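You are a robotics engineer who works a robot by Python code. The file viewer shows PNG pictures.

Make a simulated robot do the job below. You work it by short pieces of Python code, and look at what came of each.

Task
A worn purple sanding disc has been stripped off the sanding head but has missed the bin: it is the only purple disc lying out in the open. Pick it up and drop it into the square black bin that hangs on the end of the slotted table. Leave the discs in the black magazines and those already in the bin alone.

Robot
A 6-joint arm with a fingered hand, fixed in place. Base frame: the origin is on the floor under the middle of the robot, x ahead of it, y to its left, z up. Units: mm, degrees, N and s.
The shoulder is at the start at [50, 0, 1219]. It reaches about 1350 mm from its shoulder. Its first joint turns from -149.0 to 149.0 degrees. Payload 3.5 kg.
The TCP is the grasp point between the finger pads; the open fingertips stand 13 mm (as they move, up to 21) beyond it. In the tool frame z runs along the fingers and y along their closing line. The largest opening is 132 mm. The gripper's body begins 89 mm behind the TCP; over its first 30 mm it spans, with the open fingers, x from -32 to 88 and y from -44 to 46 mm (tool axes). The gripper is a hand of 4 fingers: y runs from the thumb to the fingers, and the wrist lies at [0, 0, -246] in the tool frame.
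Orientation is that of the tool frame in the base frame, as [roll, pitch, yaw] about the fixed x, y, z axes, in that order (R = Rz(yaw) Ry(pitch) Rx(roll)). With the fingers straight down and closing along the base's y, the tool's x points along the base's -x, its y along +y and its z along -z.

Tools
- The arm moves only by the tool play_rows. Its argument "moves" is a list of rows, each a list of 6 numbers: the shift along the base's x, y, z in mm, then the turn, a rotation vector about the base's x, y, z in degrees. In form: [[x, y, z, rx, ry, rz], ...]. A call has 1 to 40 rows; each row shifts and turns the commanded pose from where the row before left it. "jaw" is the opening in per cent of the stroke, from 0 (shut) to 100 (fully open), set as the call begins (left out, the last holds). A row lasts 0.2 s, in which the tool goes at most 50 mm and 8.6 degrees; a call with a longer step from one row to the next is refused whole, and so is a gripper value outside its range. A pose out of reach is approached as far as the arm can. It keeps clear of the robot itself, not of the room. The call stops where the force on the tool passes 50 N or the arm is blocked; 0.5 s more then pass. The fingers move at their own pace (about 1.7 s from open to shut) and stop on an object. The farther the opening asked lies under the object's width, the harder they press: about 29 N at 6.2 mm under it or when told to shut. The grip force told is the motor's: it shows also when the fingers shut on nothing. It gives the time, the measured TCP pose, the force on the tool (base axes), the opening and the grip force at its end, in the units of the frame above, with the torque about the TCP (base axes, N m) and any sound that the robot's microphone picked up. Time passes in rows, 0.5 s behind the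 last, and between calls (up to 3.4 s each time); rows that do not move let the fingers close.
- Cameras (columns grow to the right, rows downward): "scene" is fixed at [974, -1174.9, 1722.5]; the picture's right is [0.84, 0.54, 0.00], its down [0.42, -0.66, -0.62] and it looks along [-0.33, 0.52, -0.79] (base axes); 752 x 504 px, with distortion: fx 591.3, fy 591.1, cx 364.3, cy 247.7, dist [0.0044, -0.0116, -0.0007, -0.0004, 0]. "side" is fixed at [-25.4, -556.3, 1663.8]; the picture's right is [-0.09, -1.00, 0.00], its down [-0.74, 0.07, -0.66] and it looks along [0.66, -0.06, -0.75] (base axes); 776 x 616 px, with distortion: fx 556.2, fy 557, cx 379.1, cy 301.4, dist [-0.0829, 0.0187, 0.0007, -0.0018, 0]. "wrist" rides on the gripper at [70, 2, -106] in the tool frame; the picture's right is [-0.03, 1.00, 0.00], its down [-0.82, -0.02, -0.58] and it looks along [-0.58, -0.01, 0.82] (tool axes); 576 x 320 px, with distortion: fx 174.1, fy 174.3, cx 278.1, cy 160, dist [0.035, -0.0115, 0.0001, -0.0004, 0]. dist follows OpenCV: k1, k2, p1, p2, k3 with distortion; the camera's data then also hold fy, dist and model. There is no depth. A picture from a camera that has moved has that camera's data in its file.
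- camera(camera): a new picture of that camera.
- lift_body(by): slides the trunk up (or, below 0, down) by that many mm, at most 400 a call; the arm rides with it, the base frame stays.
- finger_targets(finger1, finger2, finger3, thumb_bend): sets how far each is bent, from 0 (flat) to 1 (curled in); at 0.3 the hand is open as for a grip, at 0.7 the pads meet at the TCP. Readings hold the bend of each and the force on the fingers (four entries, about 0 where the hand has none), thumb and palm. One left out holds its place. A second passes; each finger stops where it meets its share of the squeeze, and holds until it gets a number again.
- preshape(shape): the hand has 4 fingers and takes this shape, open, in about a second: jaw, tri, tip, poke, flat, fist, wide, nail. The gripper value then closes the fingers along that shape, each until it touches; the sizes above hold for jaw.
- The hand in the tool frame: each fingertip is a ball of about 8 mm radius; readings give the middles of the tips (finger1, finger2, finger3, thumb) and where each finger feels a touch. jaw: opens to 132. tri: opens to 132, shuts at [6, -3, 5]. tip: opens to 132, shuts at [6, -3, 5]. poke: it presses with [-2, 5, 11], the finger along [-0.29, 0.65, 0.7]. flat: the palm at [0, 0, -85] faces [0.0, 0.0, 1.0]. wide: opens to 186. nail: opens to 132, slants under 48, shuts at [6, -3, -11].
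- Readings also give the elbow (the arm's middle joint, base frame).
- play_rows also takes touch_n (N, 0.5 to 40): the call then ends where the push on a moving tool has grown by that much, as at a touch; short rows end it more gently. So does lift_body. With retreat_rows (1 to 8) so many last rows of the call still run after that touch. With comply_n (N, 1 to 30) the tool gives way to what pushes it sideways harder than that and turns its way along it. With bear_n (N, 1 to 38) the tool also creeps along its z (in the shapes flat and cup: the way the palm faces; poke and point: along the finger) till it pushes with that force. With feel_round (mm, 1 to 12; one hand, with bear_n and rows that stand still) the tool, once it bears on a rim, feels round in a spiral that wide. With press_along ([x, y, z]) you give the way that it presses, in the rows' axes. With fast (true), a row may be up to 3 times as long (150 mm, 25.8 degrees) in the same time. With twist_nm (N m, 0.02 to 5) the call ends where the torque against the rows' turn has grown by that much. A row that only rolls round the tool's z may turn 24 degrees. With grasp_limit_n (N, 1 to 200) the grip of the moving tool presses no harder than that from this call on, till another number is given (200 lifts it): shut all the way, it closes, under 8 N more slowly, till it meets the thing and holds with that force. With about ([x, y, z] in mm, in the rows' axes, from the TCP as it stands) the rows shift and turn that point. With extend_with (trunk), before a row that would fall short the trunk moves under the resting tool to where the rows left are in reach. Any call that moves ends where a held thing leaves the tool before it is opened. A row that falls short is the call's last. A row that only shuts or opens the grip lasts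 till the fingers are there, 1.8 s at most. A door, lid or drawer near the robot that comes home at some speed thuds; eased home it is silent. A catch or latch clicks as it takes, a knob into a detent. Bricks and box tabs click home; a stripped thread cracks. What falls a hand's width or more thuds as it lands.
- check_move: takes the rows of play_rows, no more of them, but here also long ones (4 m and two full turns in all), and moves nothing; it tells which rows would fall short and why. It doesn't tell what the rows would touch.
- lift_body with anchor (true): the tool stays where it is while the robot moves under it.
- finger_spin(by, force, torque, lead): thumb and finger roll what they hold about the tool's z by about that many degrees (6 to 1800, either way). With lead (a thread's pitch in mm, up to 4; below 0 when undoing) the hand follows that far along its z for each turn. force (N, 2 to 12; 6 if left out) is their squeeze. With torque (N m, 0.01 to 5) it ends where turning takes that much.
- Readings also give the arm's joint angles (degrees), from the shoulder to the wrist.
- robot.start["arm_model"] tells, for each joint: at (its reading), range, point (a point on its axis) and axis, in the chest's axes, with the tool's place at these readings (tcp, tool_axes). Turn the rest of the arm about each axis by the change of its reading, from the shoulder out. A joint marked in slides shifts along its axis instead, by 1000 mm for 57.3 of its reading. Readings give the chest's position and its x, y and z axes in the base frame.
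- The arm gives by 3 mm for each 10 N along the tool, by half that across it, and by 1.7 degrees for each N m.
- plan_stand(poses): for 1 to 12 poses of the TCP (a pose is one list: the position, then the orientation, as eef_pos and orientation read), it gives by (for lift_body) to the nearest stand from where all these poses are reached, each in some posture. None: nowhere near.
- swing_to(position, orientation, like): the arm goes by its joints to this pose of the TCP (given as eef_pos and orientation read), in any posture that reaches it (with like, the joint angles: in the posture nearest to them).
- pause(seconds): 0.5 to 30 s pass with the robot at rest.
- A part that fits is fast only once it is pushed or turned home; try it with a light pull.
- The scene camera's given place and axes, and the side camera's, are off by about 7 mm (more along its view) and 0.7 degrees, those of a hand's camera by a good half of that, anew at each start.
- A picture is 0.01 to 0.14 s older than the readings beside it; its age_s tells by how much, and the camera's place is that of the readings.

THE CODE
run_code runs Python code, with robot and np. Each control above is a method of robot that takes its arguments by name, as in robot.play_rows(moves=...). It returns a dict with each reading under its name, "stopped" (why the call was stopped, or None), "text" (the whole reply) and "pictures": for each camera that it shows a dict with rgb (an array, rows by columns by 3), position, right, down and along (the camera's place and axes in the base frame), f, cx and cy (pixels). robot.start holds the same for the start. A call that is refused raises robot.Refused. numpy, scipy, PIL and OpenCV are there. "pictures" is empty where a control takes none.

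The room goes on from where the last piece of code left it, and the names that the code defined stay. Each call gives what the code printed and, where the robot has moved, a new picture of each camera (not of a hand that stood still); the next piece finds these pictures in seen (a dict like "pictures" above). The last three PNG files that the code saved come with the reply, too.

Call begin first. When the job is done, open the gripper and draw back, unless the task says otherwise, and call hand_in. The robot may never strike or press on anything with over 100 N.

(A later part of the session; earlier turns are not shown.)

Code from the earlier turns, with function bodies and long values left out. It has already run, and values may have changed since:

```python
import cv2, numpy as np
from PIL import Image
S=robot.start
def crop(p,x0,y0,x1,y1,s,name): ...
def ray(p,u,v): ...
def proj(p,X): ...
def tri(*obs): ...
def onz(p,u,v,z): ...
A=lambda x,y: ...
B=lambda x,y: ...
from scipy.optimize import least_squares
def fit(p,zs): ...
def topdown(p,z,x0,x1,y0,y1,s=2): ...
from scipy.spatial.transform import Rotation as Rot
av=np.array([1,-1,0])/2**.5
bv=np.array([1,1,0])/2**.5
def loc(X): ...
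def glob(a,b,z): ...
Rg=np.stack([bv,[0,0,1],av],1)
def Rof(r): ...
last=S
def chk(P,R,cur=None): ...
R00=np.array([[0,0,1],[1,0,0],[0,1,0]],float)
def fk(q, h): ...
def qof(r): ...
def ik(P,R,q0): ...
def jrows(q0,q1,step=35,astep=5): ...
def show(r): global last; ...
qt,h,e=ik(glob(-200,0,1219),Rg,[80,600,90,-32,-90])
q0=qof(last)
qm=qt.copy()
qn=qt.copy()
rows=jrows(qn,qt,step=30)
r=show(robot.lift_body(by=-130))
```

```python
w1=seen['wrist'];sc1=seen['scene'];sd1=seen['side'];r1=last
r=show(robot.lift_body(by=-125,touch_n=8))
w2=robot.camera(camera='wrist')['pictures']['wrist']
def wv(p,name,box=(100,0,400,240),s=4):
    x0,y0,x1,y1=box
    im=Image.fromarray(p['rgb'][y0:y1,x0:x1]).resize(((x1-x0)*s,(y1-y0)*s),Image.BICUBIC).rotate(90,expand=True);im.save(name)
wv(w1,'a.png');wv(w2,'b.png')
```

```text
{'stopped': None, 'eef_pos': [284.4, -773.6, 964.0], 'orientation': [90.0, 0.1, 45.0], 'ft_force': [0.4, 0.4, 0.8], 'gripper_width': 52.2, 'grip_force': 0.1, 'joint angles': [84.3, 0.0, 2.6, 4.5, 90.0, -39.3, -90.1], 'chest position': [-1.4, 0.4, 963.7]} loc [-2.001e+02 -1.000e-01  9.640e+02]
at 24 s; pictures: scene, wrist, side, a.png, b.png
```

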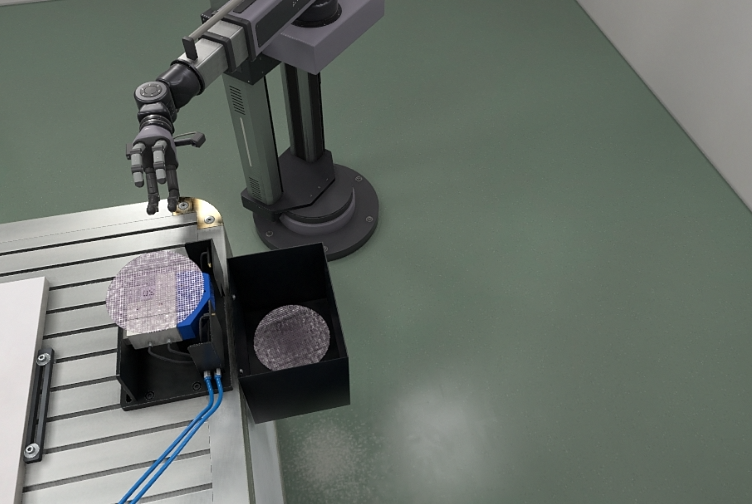

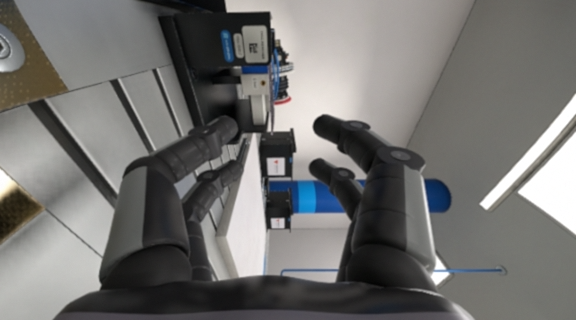

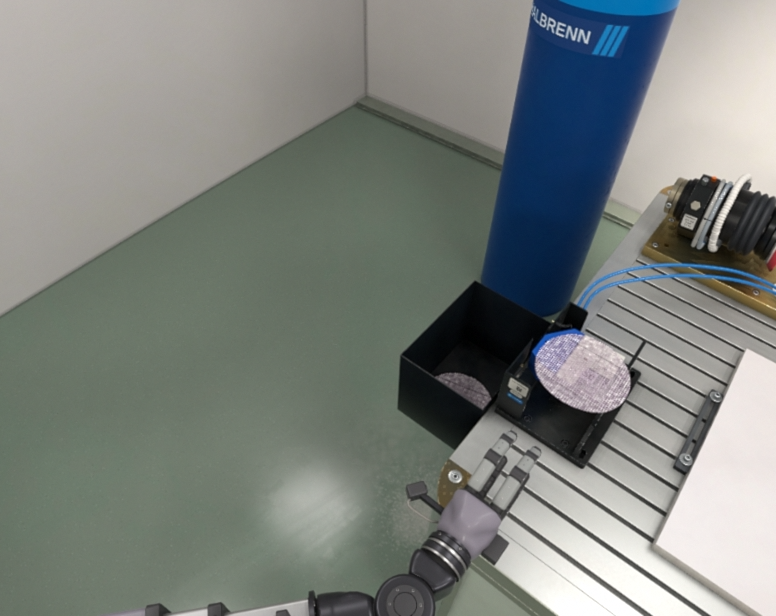

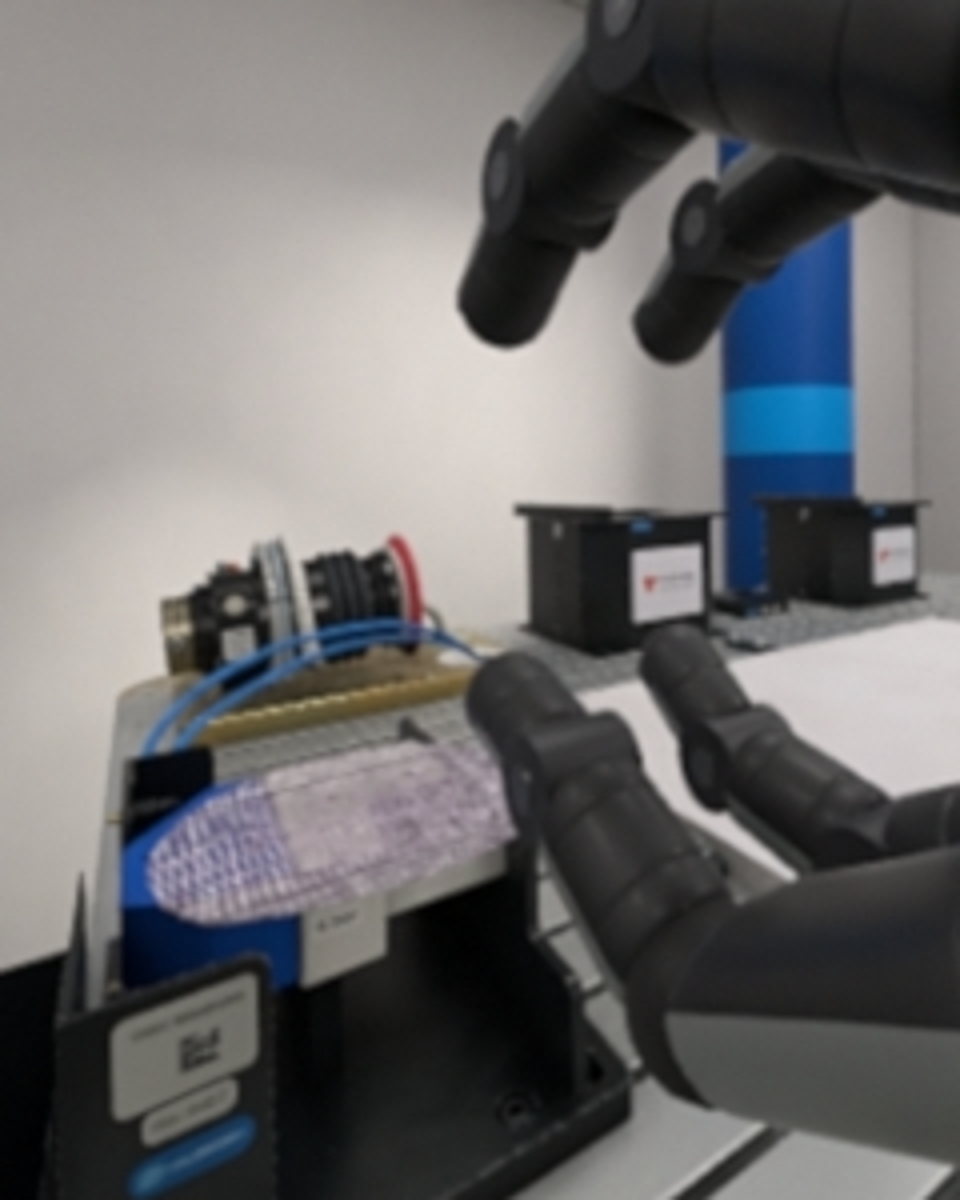

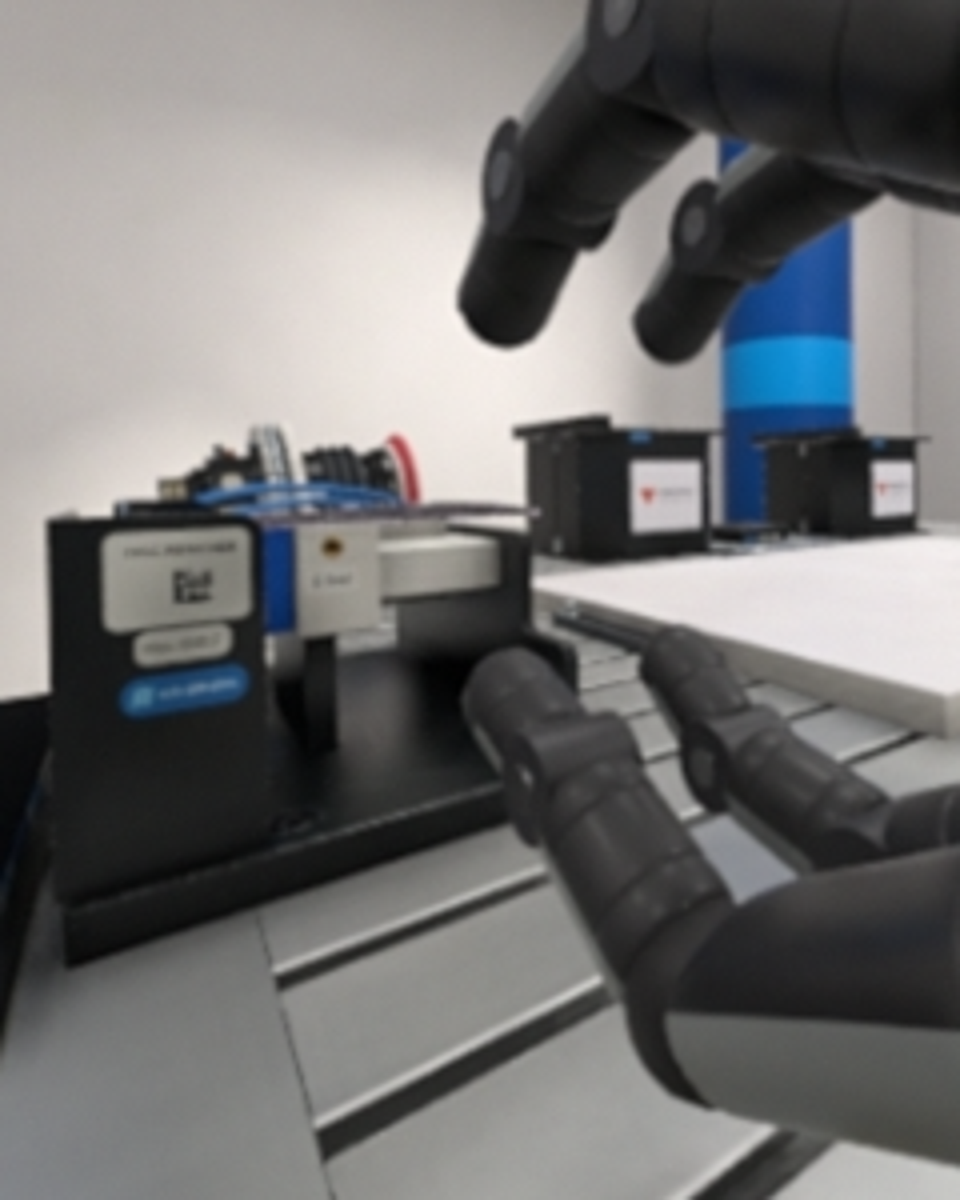

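```python
def tips(r): return np.array(r['eef_pos'])+Rof(r).apply(np.array(r['fingertips']))
def overlay(p,pts,box,s,name,rot=False,cols=None):
    x0,y0,x1,y1=box
    im=np.array(Image.fromarray(p['rgb'][y0:y1,x0:x1]).resize(((x1-x0)*s,(y1-y0)*s),Image.BICUBIC))
    for i,(u,v) in enumerate(proj(p,np.array(pts,float))):
        cv2.circle(im,(int((u-x0+.5)*s),int((v-y0+.5)*s)),2,(255,0,0),-1)
    im=Image.fromarray(im)
    if rot: im=im.rotate(90,expand=True)
    if name: im.save(name)
    return im
circ=[glob(75*np.cos(t),75*np.sin(t),959) for t in np.linspace(0,2*np.pi,36,endpoint=False)]
pts=list(tips(last))+circ
i1=overlay(seen['scene'],pts,(95,140,235,350),5,None);i2=overlay(seen['side'],pts,(480,320,650,500),5,None)
im=Image.new('RGB',(i1.width+i2.width,max(i1.height,i2.height)));im.paste(i1,(0,0));im.paste(i2,(i1.width,0));im.save('a.png')
overlay(w1,list(tips(r1))+circ,(140,10,350,190),6,'b.png',True)
overlay(w2,pts,(200,10,350,190),7,'c.png',True)
print(w2['position'],loc(w2['position']))
```

```text
[ 260.9 -648.3  966.4] [-305.3   71.8  966.4]
at 24 s; pictures: a.png, b.png, c.png
```

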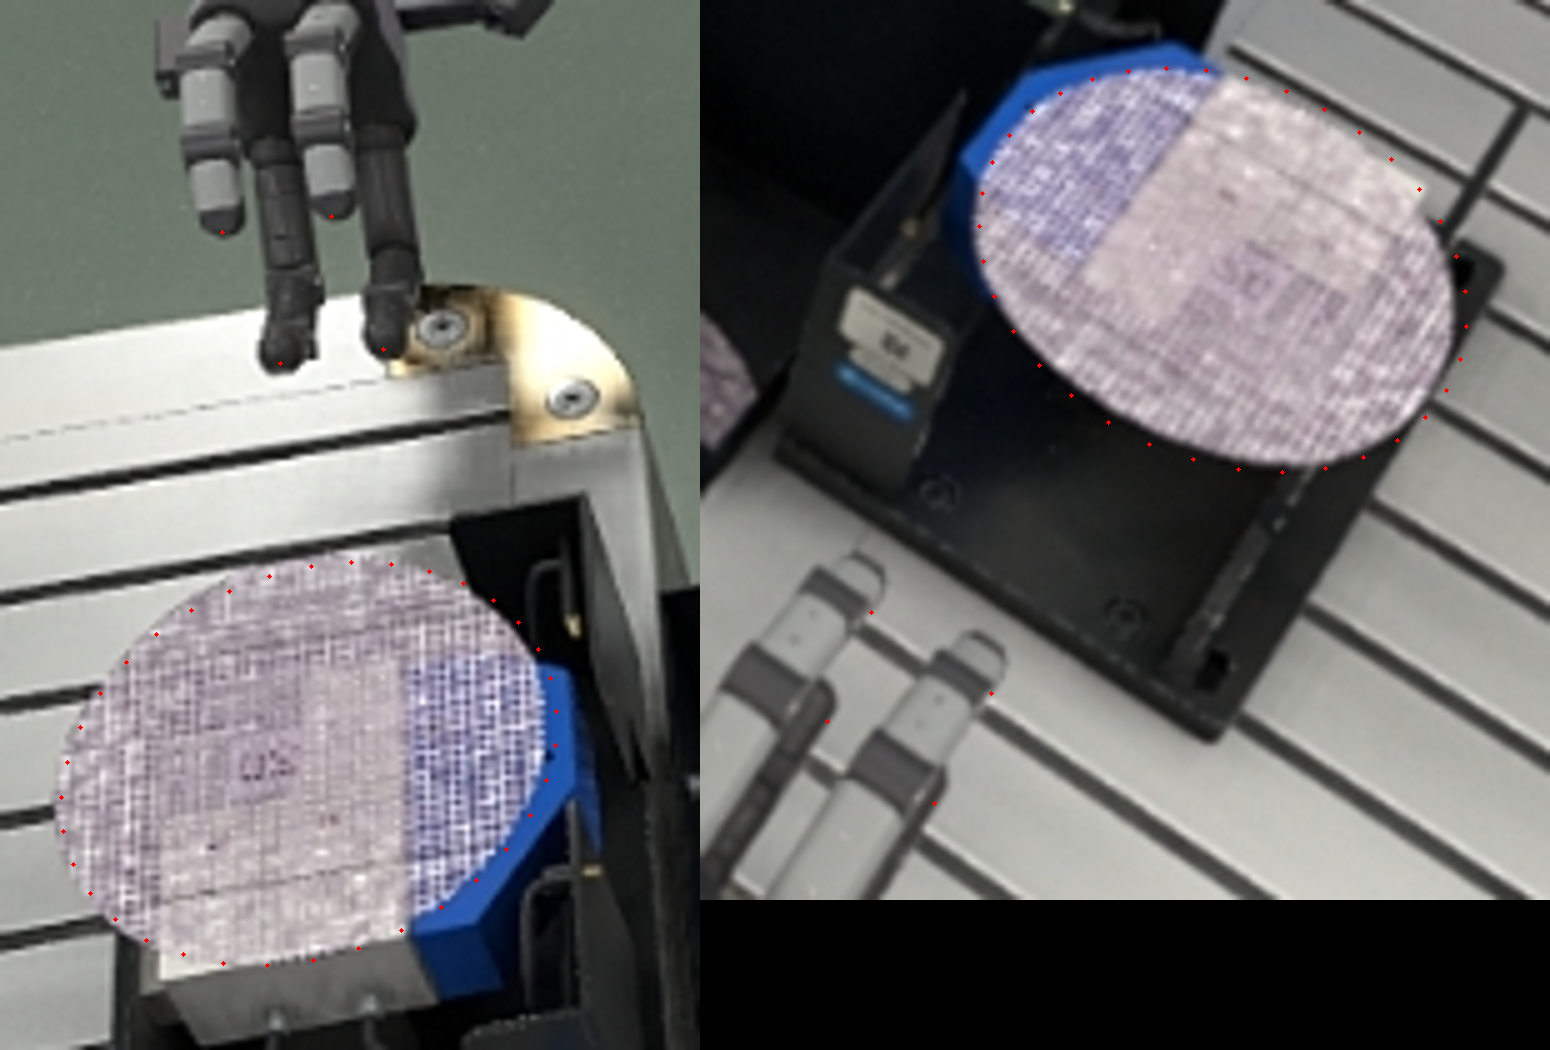

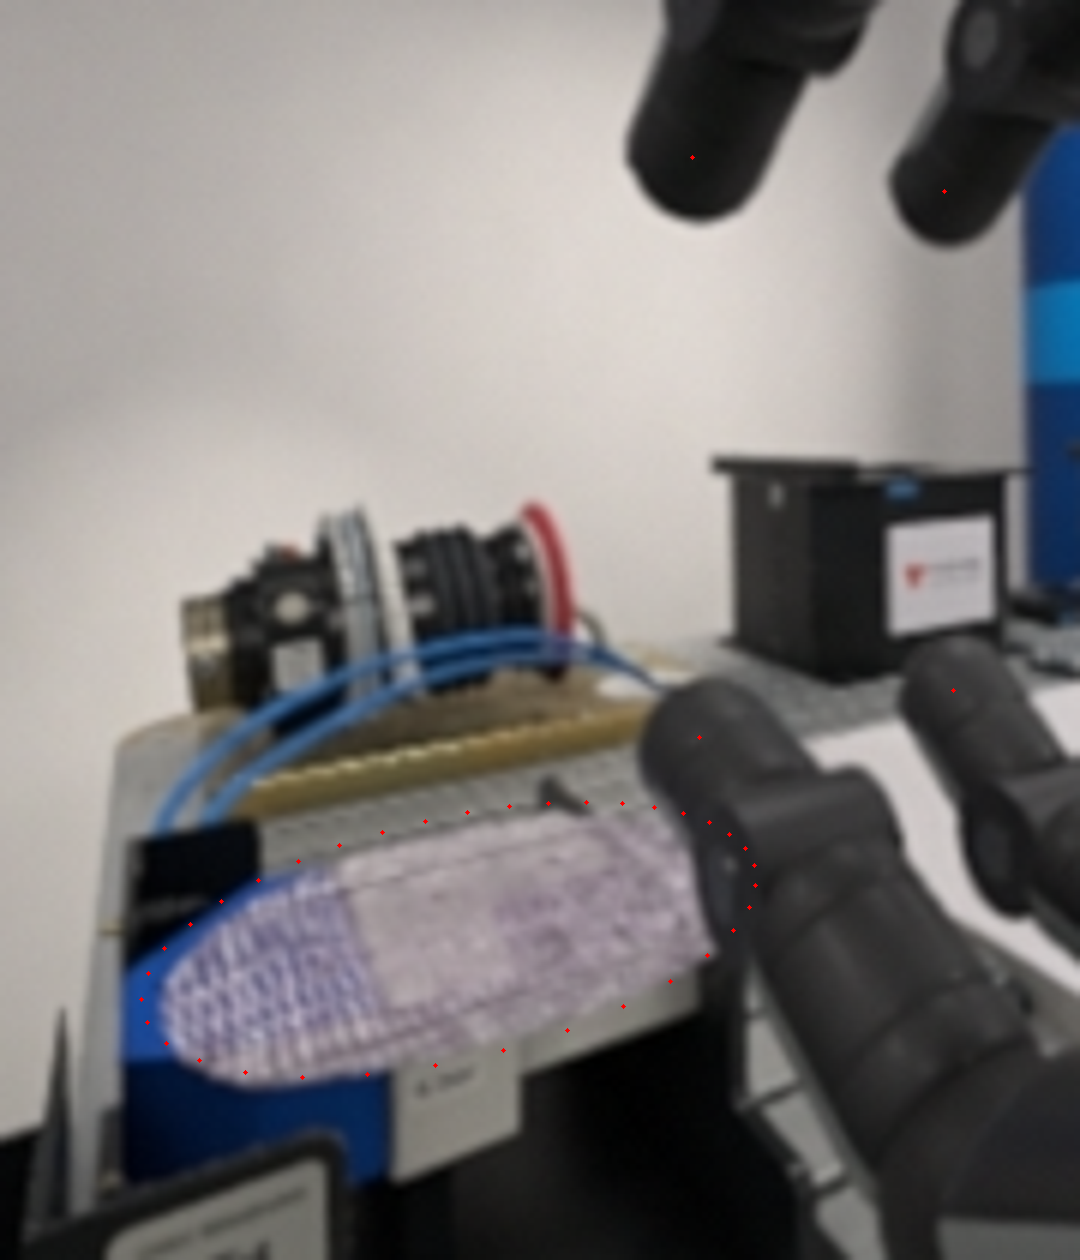

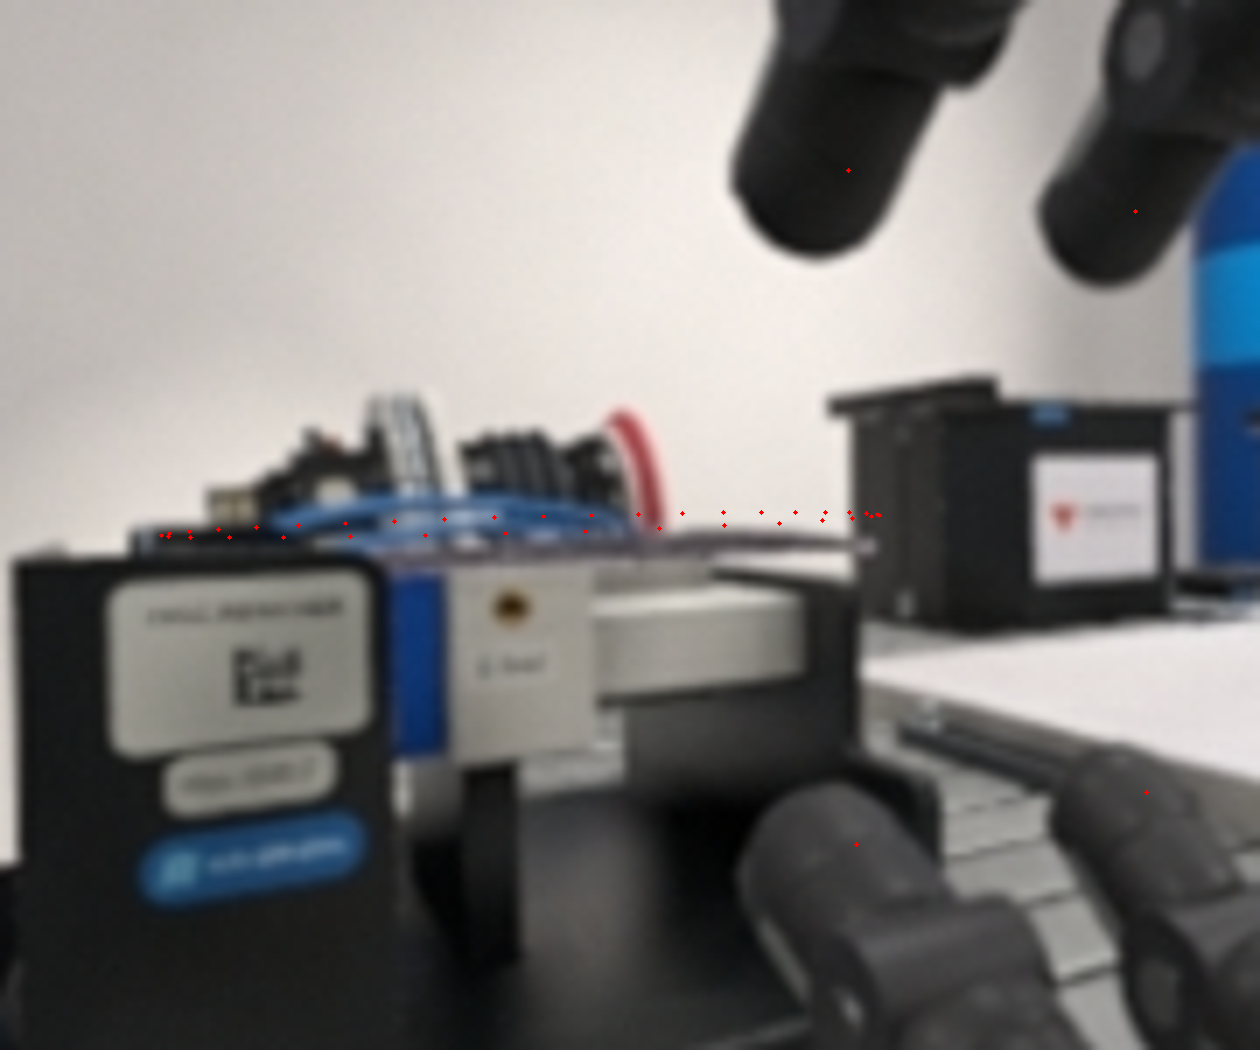

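```python
f1=lambda x,y:(seen['scene'],95+x/5-.5,140+y/5-.5);f2=lambda x,y:(seen['side'],480+(x-700)/5-.5,320+y/5-.5)
T=tips(last)
print(tri(f1(333,198),f2(858,582))[0]-T[0],tri(f1(221,215),f2(978,660))[0]-T[1])
r=show(robot.lift_body(by=-10))
def line(d,step=15):
    d=np.array(d,float);n=max(1,int(np.ceil(np.linalg.norm(d)/step)));return [list(map(float,np.r_[d/n,0,0,0]))]*n
r=show(robot.play_rows(moves=line(85*av-4*bv),touch_n=4))
w3=robot.camera(camera='wrist')['pictures']['wrist'];r3=last
circ=[glob(75*np.cos(t),75*np.sin(t),954) for t in np.linspace(0,2*np.pi,36,endpoint=False)]
overlay(w3,list(tips(last))+circ,(190,10,360,210),6,'c.png',True)
```

```text
[3.6121303  2.99030489 9.23129271] [4.02161213 2.51694401 9.56793713]
{'stopped': None, 'eef_pos': [285.3, -774.8, 954.2], 'orientation': [90.2, 0.1, 45.1], 'ft_force': [0.1, 0.1, -0.2], 'gripper_width': 52.2, 'grip_force': 0.1, 'joint angles': [84.2, 0.0, 2.6, 4.4, 89.7, -39.3, -89.9], 'chest position': [-0.7, -1.2, 954.8]} loc [-1.986e+02 -4.000e-01  9.542e+02]
{'stopped': None, 'eef_pos': [343.0, -836.3, 954.0], 'orientation': [90.1, 0.0, 45.2], 'ft_force': [-0.1, 0.3, -0.6], 'gripper_width': 52.2, 'grip_force': 0.0, 'joint angles': [79.8, 0.0, 4.6, 6.4, 90.0, -34.9, -90.1], 'chest position': [0.4, 1.0, 952.8]} loc [-114.3   -3.   954. ]
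at 29 s; pictures: scene, wrist, side, c.png
```

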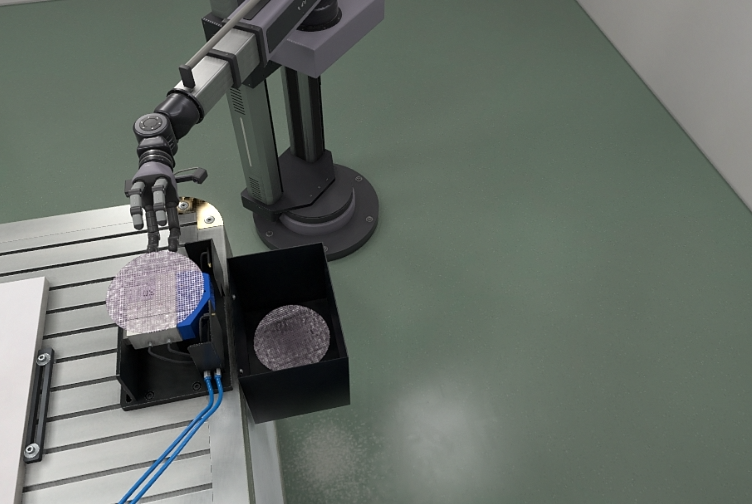

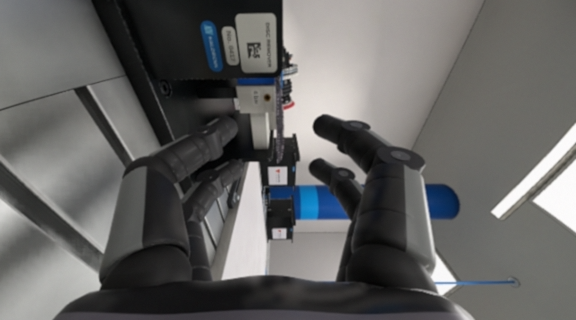

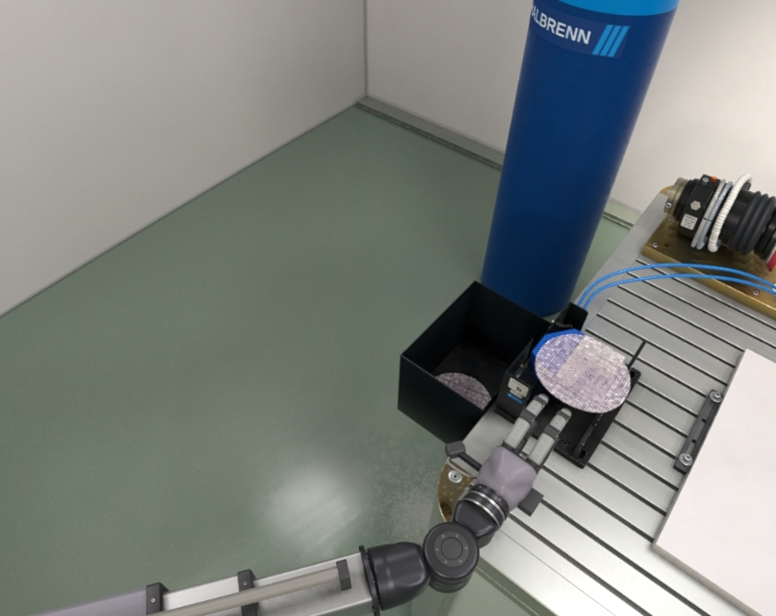

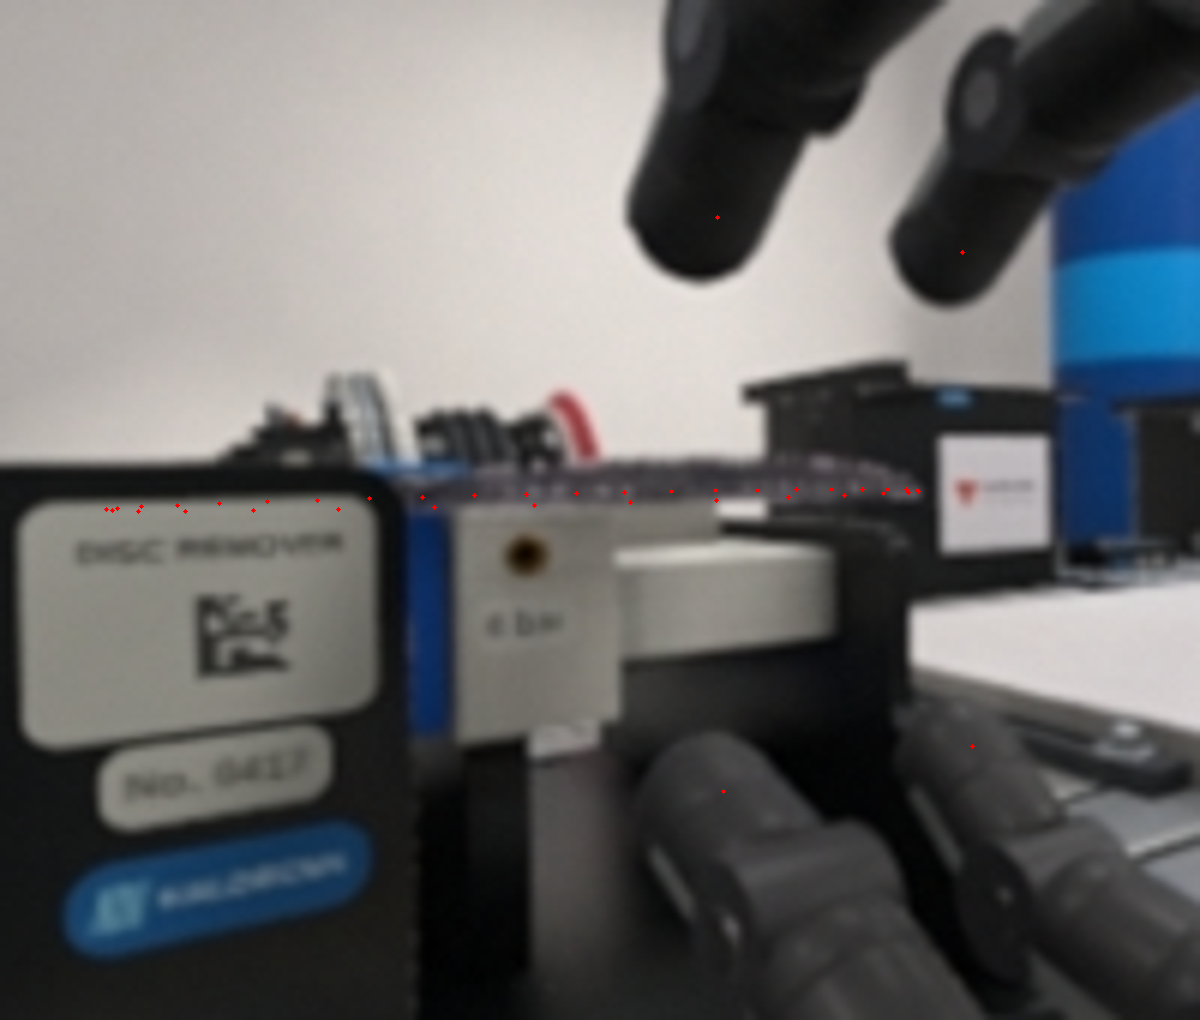

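```python
r=show(robot.play_rows(moves=line(54*av-1*bv,9),touch_n=3))
w4=robot.camera(camera='wrist')['pictures']['wrist'];r4=last
overlay(w4,list(tips(last)),(190,10,360,230),5,'c.png',True)
s_=robot.camera(camera='scene')['pictures']['scene'];d_=robot.camera(camera='side')['pictures']['side']
i1=overlay(s_,tips(last),(95,180,235,360),5,None);i2=overlay(d_,tips(last),(480,310,650,490),5,None)
im=Image.new('RGB',(i1.width+i2.width,max(i1.height,i2.height)));im.paste(i1,(0,0));im.paste(i2,(i1.width,0));im.save('a.png')
```

```text
{'stopped': None, 'eef_pos': [379.8, -876.1, 953.6], 'orientation': [90.1, 0.0, 45.2], 'ft_force': [0.0, 0.5, 0.3], 'gripper_width': 52.2, 'grip_force': 0.1, 'joint angles': [77.5, 0.0, 5.9, 7.7, 90.0, -32.6, -90.1], 'chest position': [0.4, 1.0, 952.8]} loc [-60.2  -5.2 953.6]
at 31 s; pictures: scene, wrist, side, c.png, a.png
```

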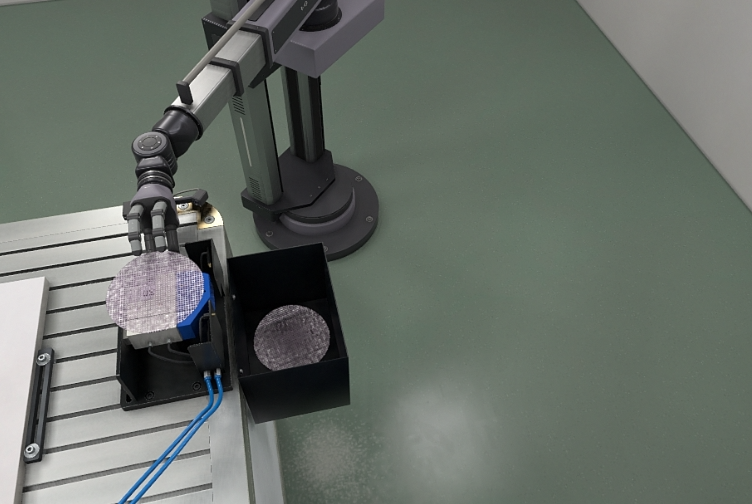

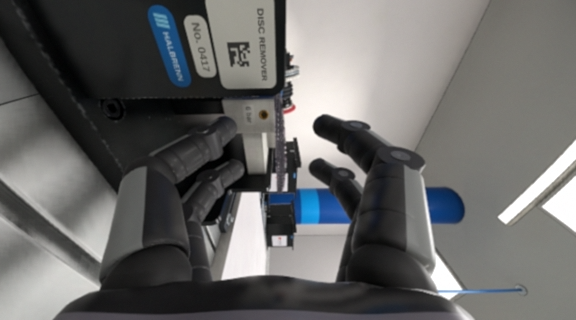

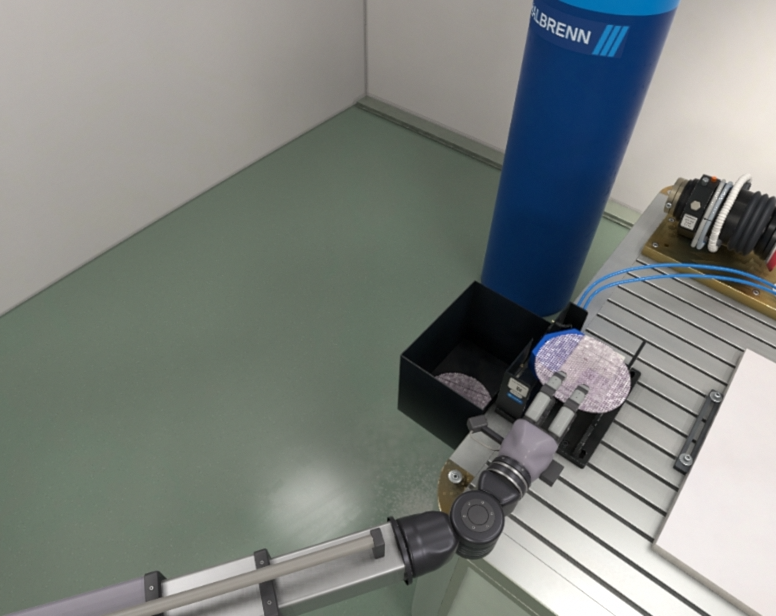

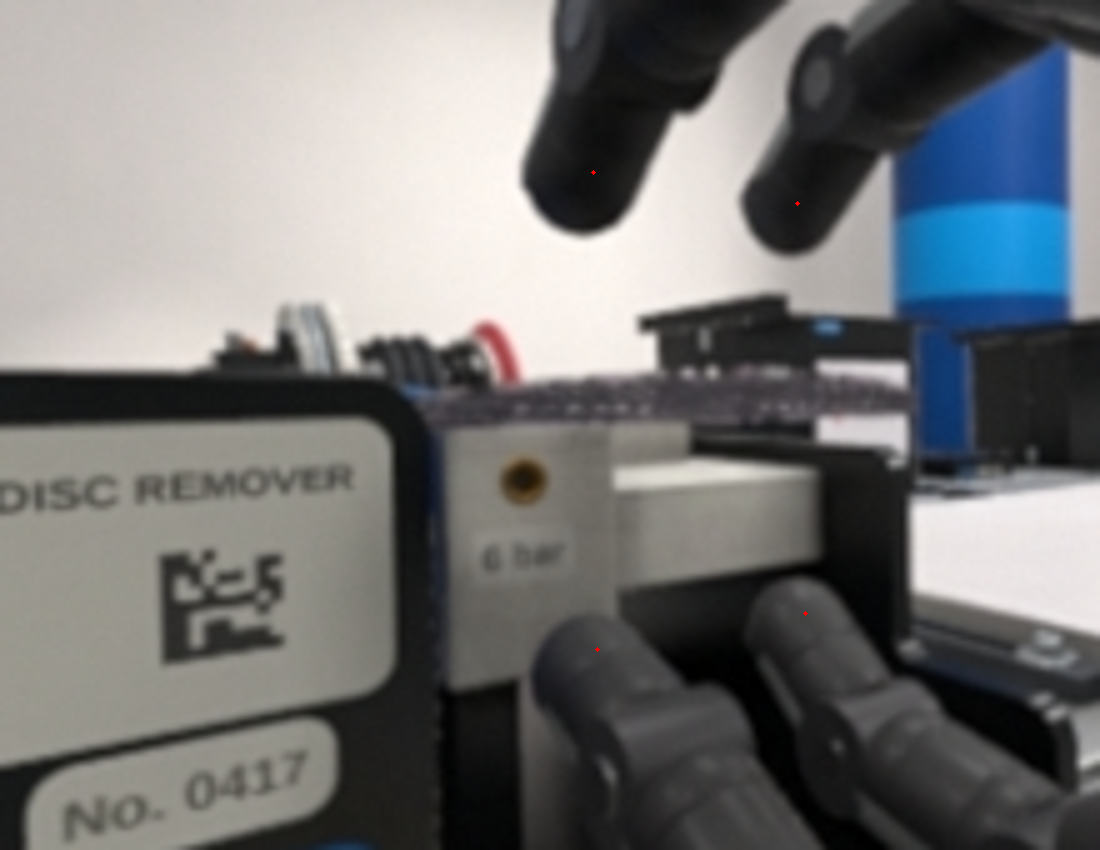

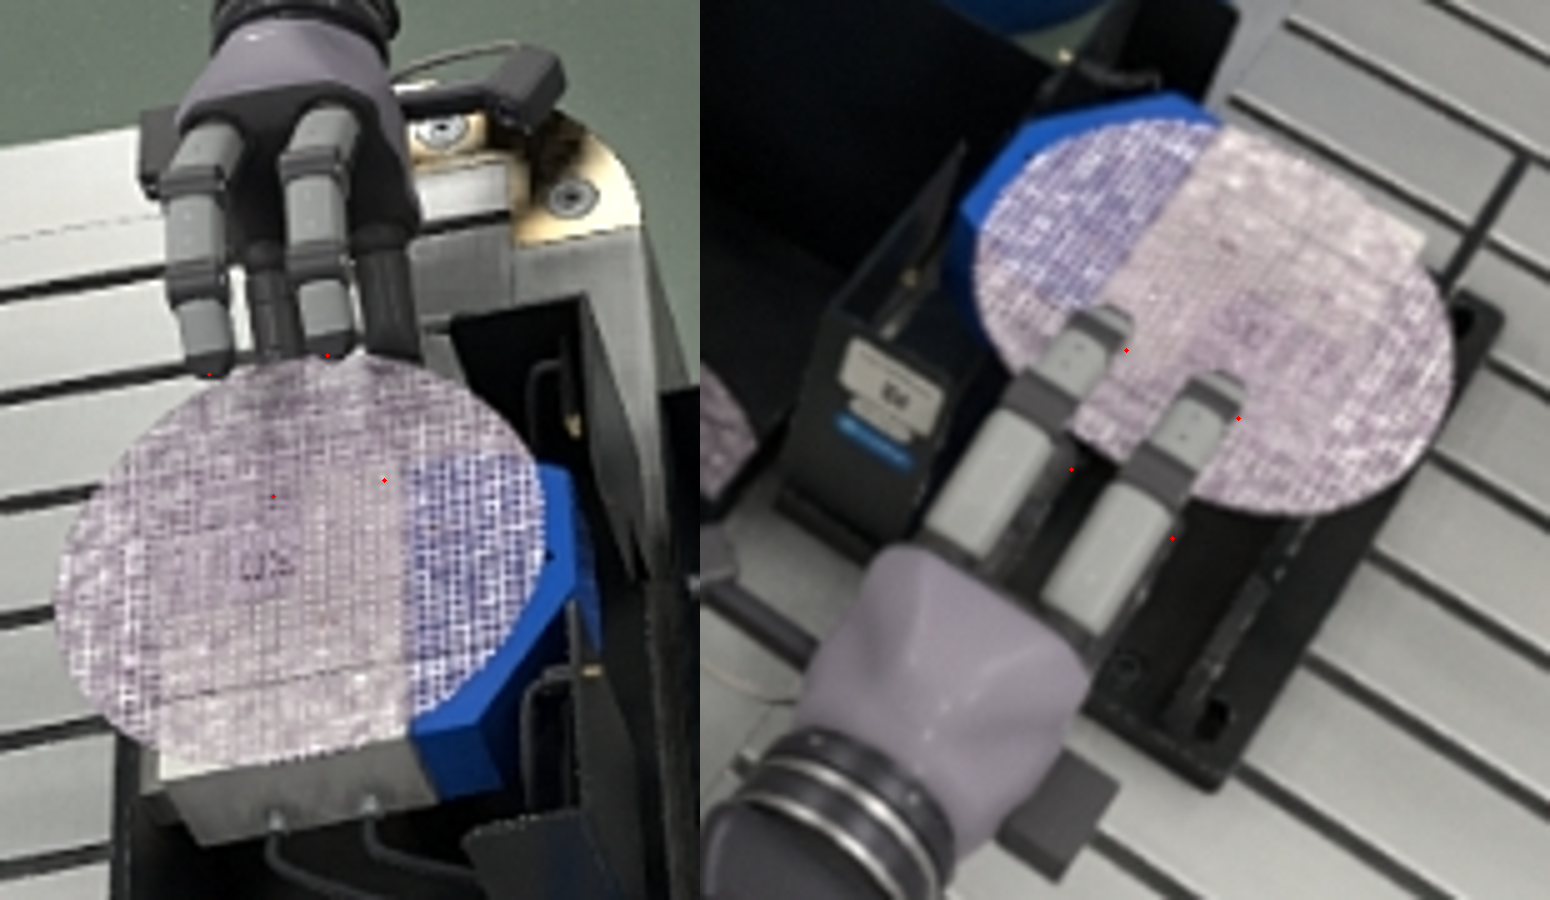

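```python
Z=[[0]*6]
r=show(robot.play_rows(moves=line(3*av,3)+Z*3,jaw=16))
r=show(robot.lift_body(by=1))
r=show(robot.play_rows(moves=Z*6,jaw=0,grasp_limit_n=18))
print(r['text'])
w5=robot.camera(camera='wrist')['pictures']['wrist']
overlay(w5,list(tips(last)),(190,10,360,230),5,'c.png',True)
def both(b1=(95,180,235,360),b2=(480,310,650,490),s=5):
    s_=robot.camera(camera='scene')['pictures']['scene'];d_=robot.camera(camera='side')['pictures']['side']
    i1=overlay(s_,tips(last),b1,s,None);i2=overlay(d_,tips(last),b2,s,None)
    im=Image.new('RGB',(i1.width+i2.width,max(i1.height,i2.height)));im.paste(i1,(0,0));im.paste(i2,(i1.width,0));im.save('a.png')
both()
```

```text
{'stopped': None, 'eef_pos': [381.5, -878.1, 954.2], 'orientation': [90.1, 0.0, 45.2], 'ft_force': [0.3, -0.5, -0.4], 'gripper_width': 20.7, 'grip_force': 0.2, 'joint angles': [77.4, 0.0, 6.0, 7.8, 90.0, -32.5, -90.1], 'chest position': [0.4, 1.0, 952.8]} loc [-57.6  -5.4 954.2]
{'stopped': None, 'eef_pos': [383.0, -878.0, 954.2], 'orientation': [89.8, 0.1, 45.1], 'ft_force': [0.5, 0.8, 1.0], 'gripper_width': 21.2, 'grip_force': 0.0, 'joint angles': [77.4, 0.0, 6.0, 7.8, 90.4, -32.5, -90.4], 'chest position': [0.4, 1.0, 952.8]} loc [-56.6  -4.2 954.2]
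{'stopped': None, 'eef_pos': [383.0, -878.0, 954.2], 'orientation': [89.8, 0.1, 45.1], 'ft_force': [0.1, 0.8, 0.2], 'gripper_width': 0.2, 'grip_force': 18.4, 'joint angles': [77.4, 0.0, 6.0, 7.8, 90.4, -32.5, -90.4], 'chest position': [0.4, 1.0, 952.8]} loc [-56.6  -4.2 954.2]
t: 35.1
eef_pos: [383.0, -878.0, 954.2]
orientation: [89.8, 0.1, 45.1]
ft_force: [0.1, 0.8, 0.2]
mean force: [0.1, -0.16, 0.09]
torque: [0.0, 0.0, -0.01]
gripper_width: 0.2
grip_force: 18.4
shape: jaw
bend: [0.71, 0.71, 0.71, 0.71]
finger forces: [15.7, 15.1, 15.1, 0.0, 15.9, 0.0]
fingertips: [[18.2, 5.9, 3.6], [-17.6, 6.0, 3.7], [-18.4, -4.7, 4.0], [18.0, -4.4, 3.4]]
touch: [[18.1, 0.4, 3.7], [-18.1, 0.9, 4.1], [-18.4, -0.3, 4.2], [18.3, -0.1, 3.6]]
joint angles: [77.4, 0.0, 6.0, 7.8, 90.4, -32.5, -90.4]
elbow: [185.2, -608.6, 950.7]
joints allow a turn about the tool's z of: [260.0, -80.0]
trunk travel left (down, up): [-620.0, 350.0]
chest position: [0.4, 1.0, 952.8]
chest axes: [[1.0, 0.0, 0.0], [0.0, 1.0, 0.0], [0.0, 0.0, 1.0]]
at 35 s; pictures: scene, wrist, side, c.png, a.png
```

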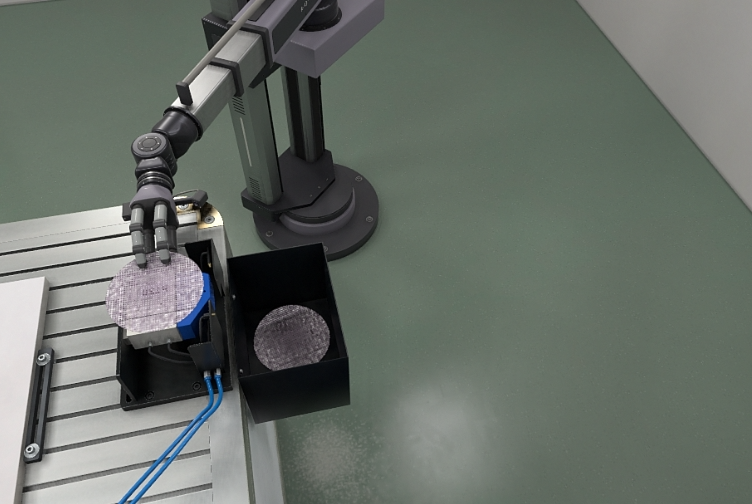

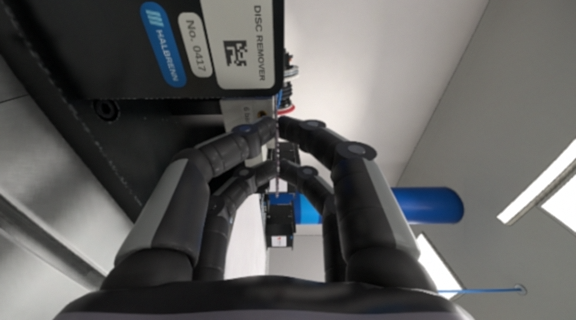

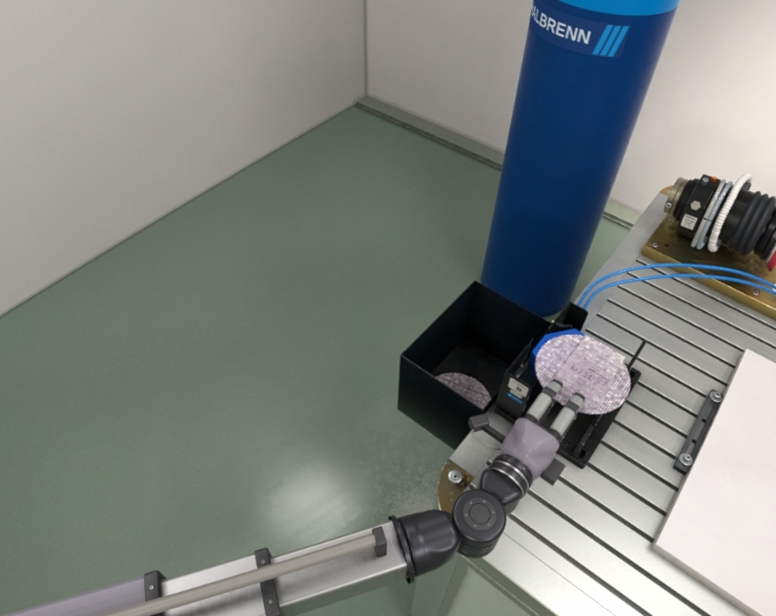

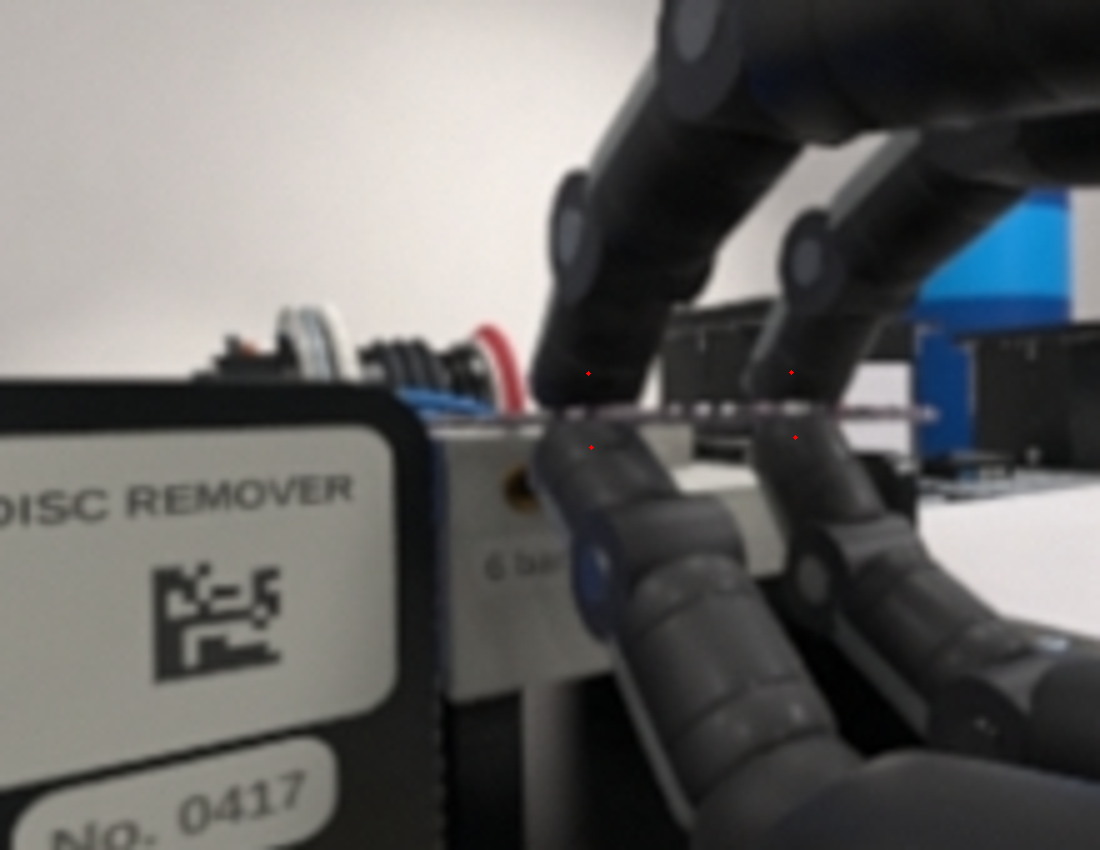

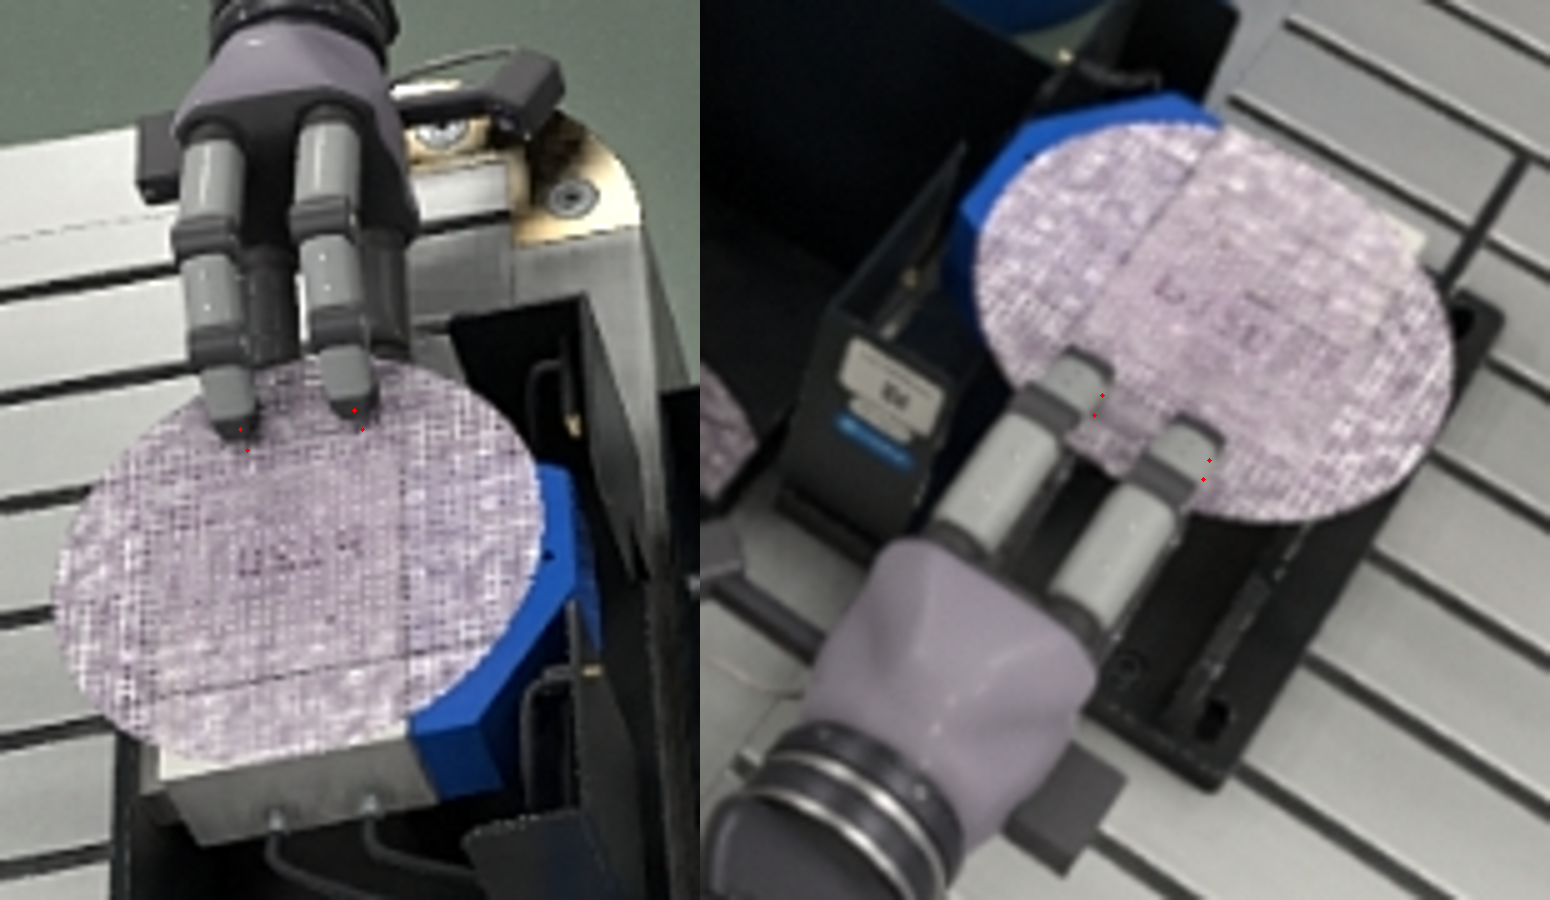

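```python
r=show(robot.lift_body(by=40,touch_n=5))
both((85,160,235,360),(480,300,660,490),4)
```

```text
{'stopped': None, 'eef_pos': [381.5, -878.1, 994.1], 'orientation': [89.8, 0.1, 45.1], 'ft_force': [0.6, -0.2, 0.1], 'gripper_width': 0.2, 'grip_force': 18.1, 'joint angles': [77.4, 0.0, 6.0, 7.8, 90.4, -32.5, -90.5], 'chest position': [-0.2, 0.1, 993.1]} loc [-57.6  -5.4 994.1]
at 38 s; pictures: scene, wrist, side, a.png
```

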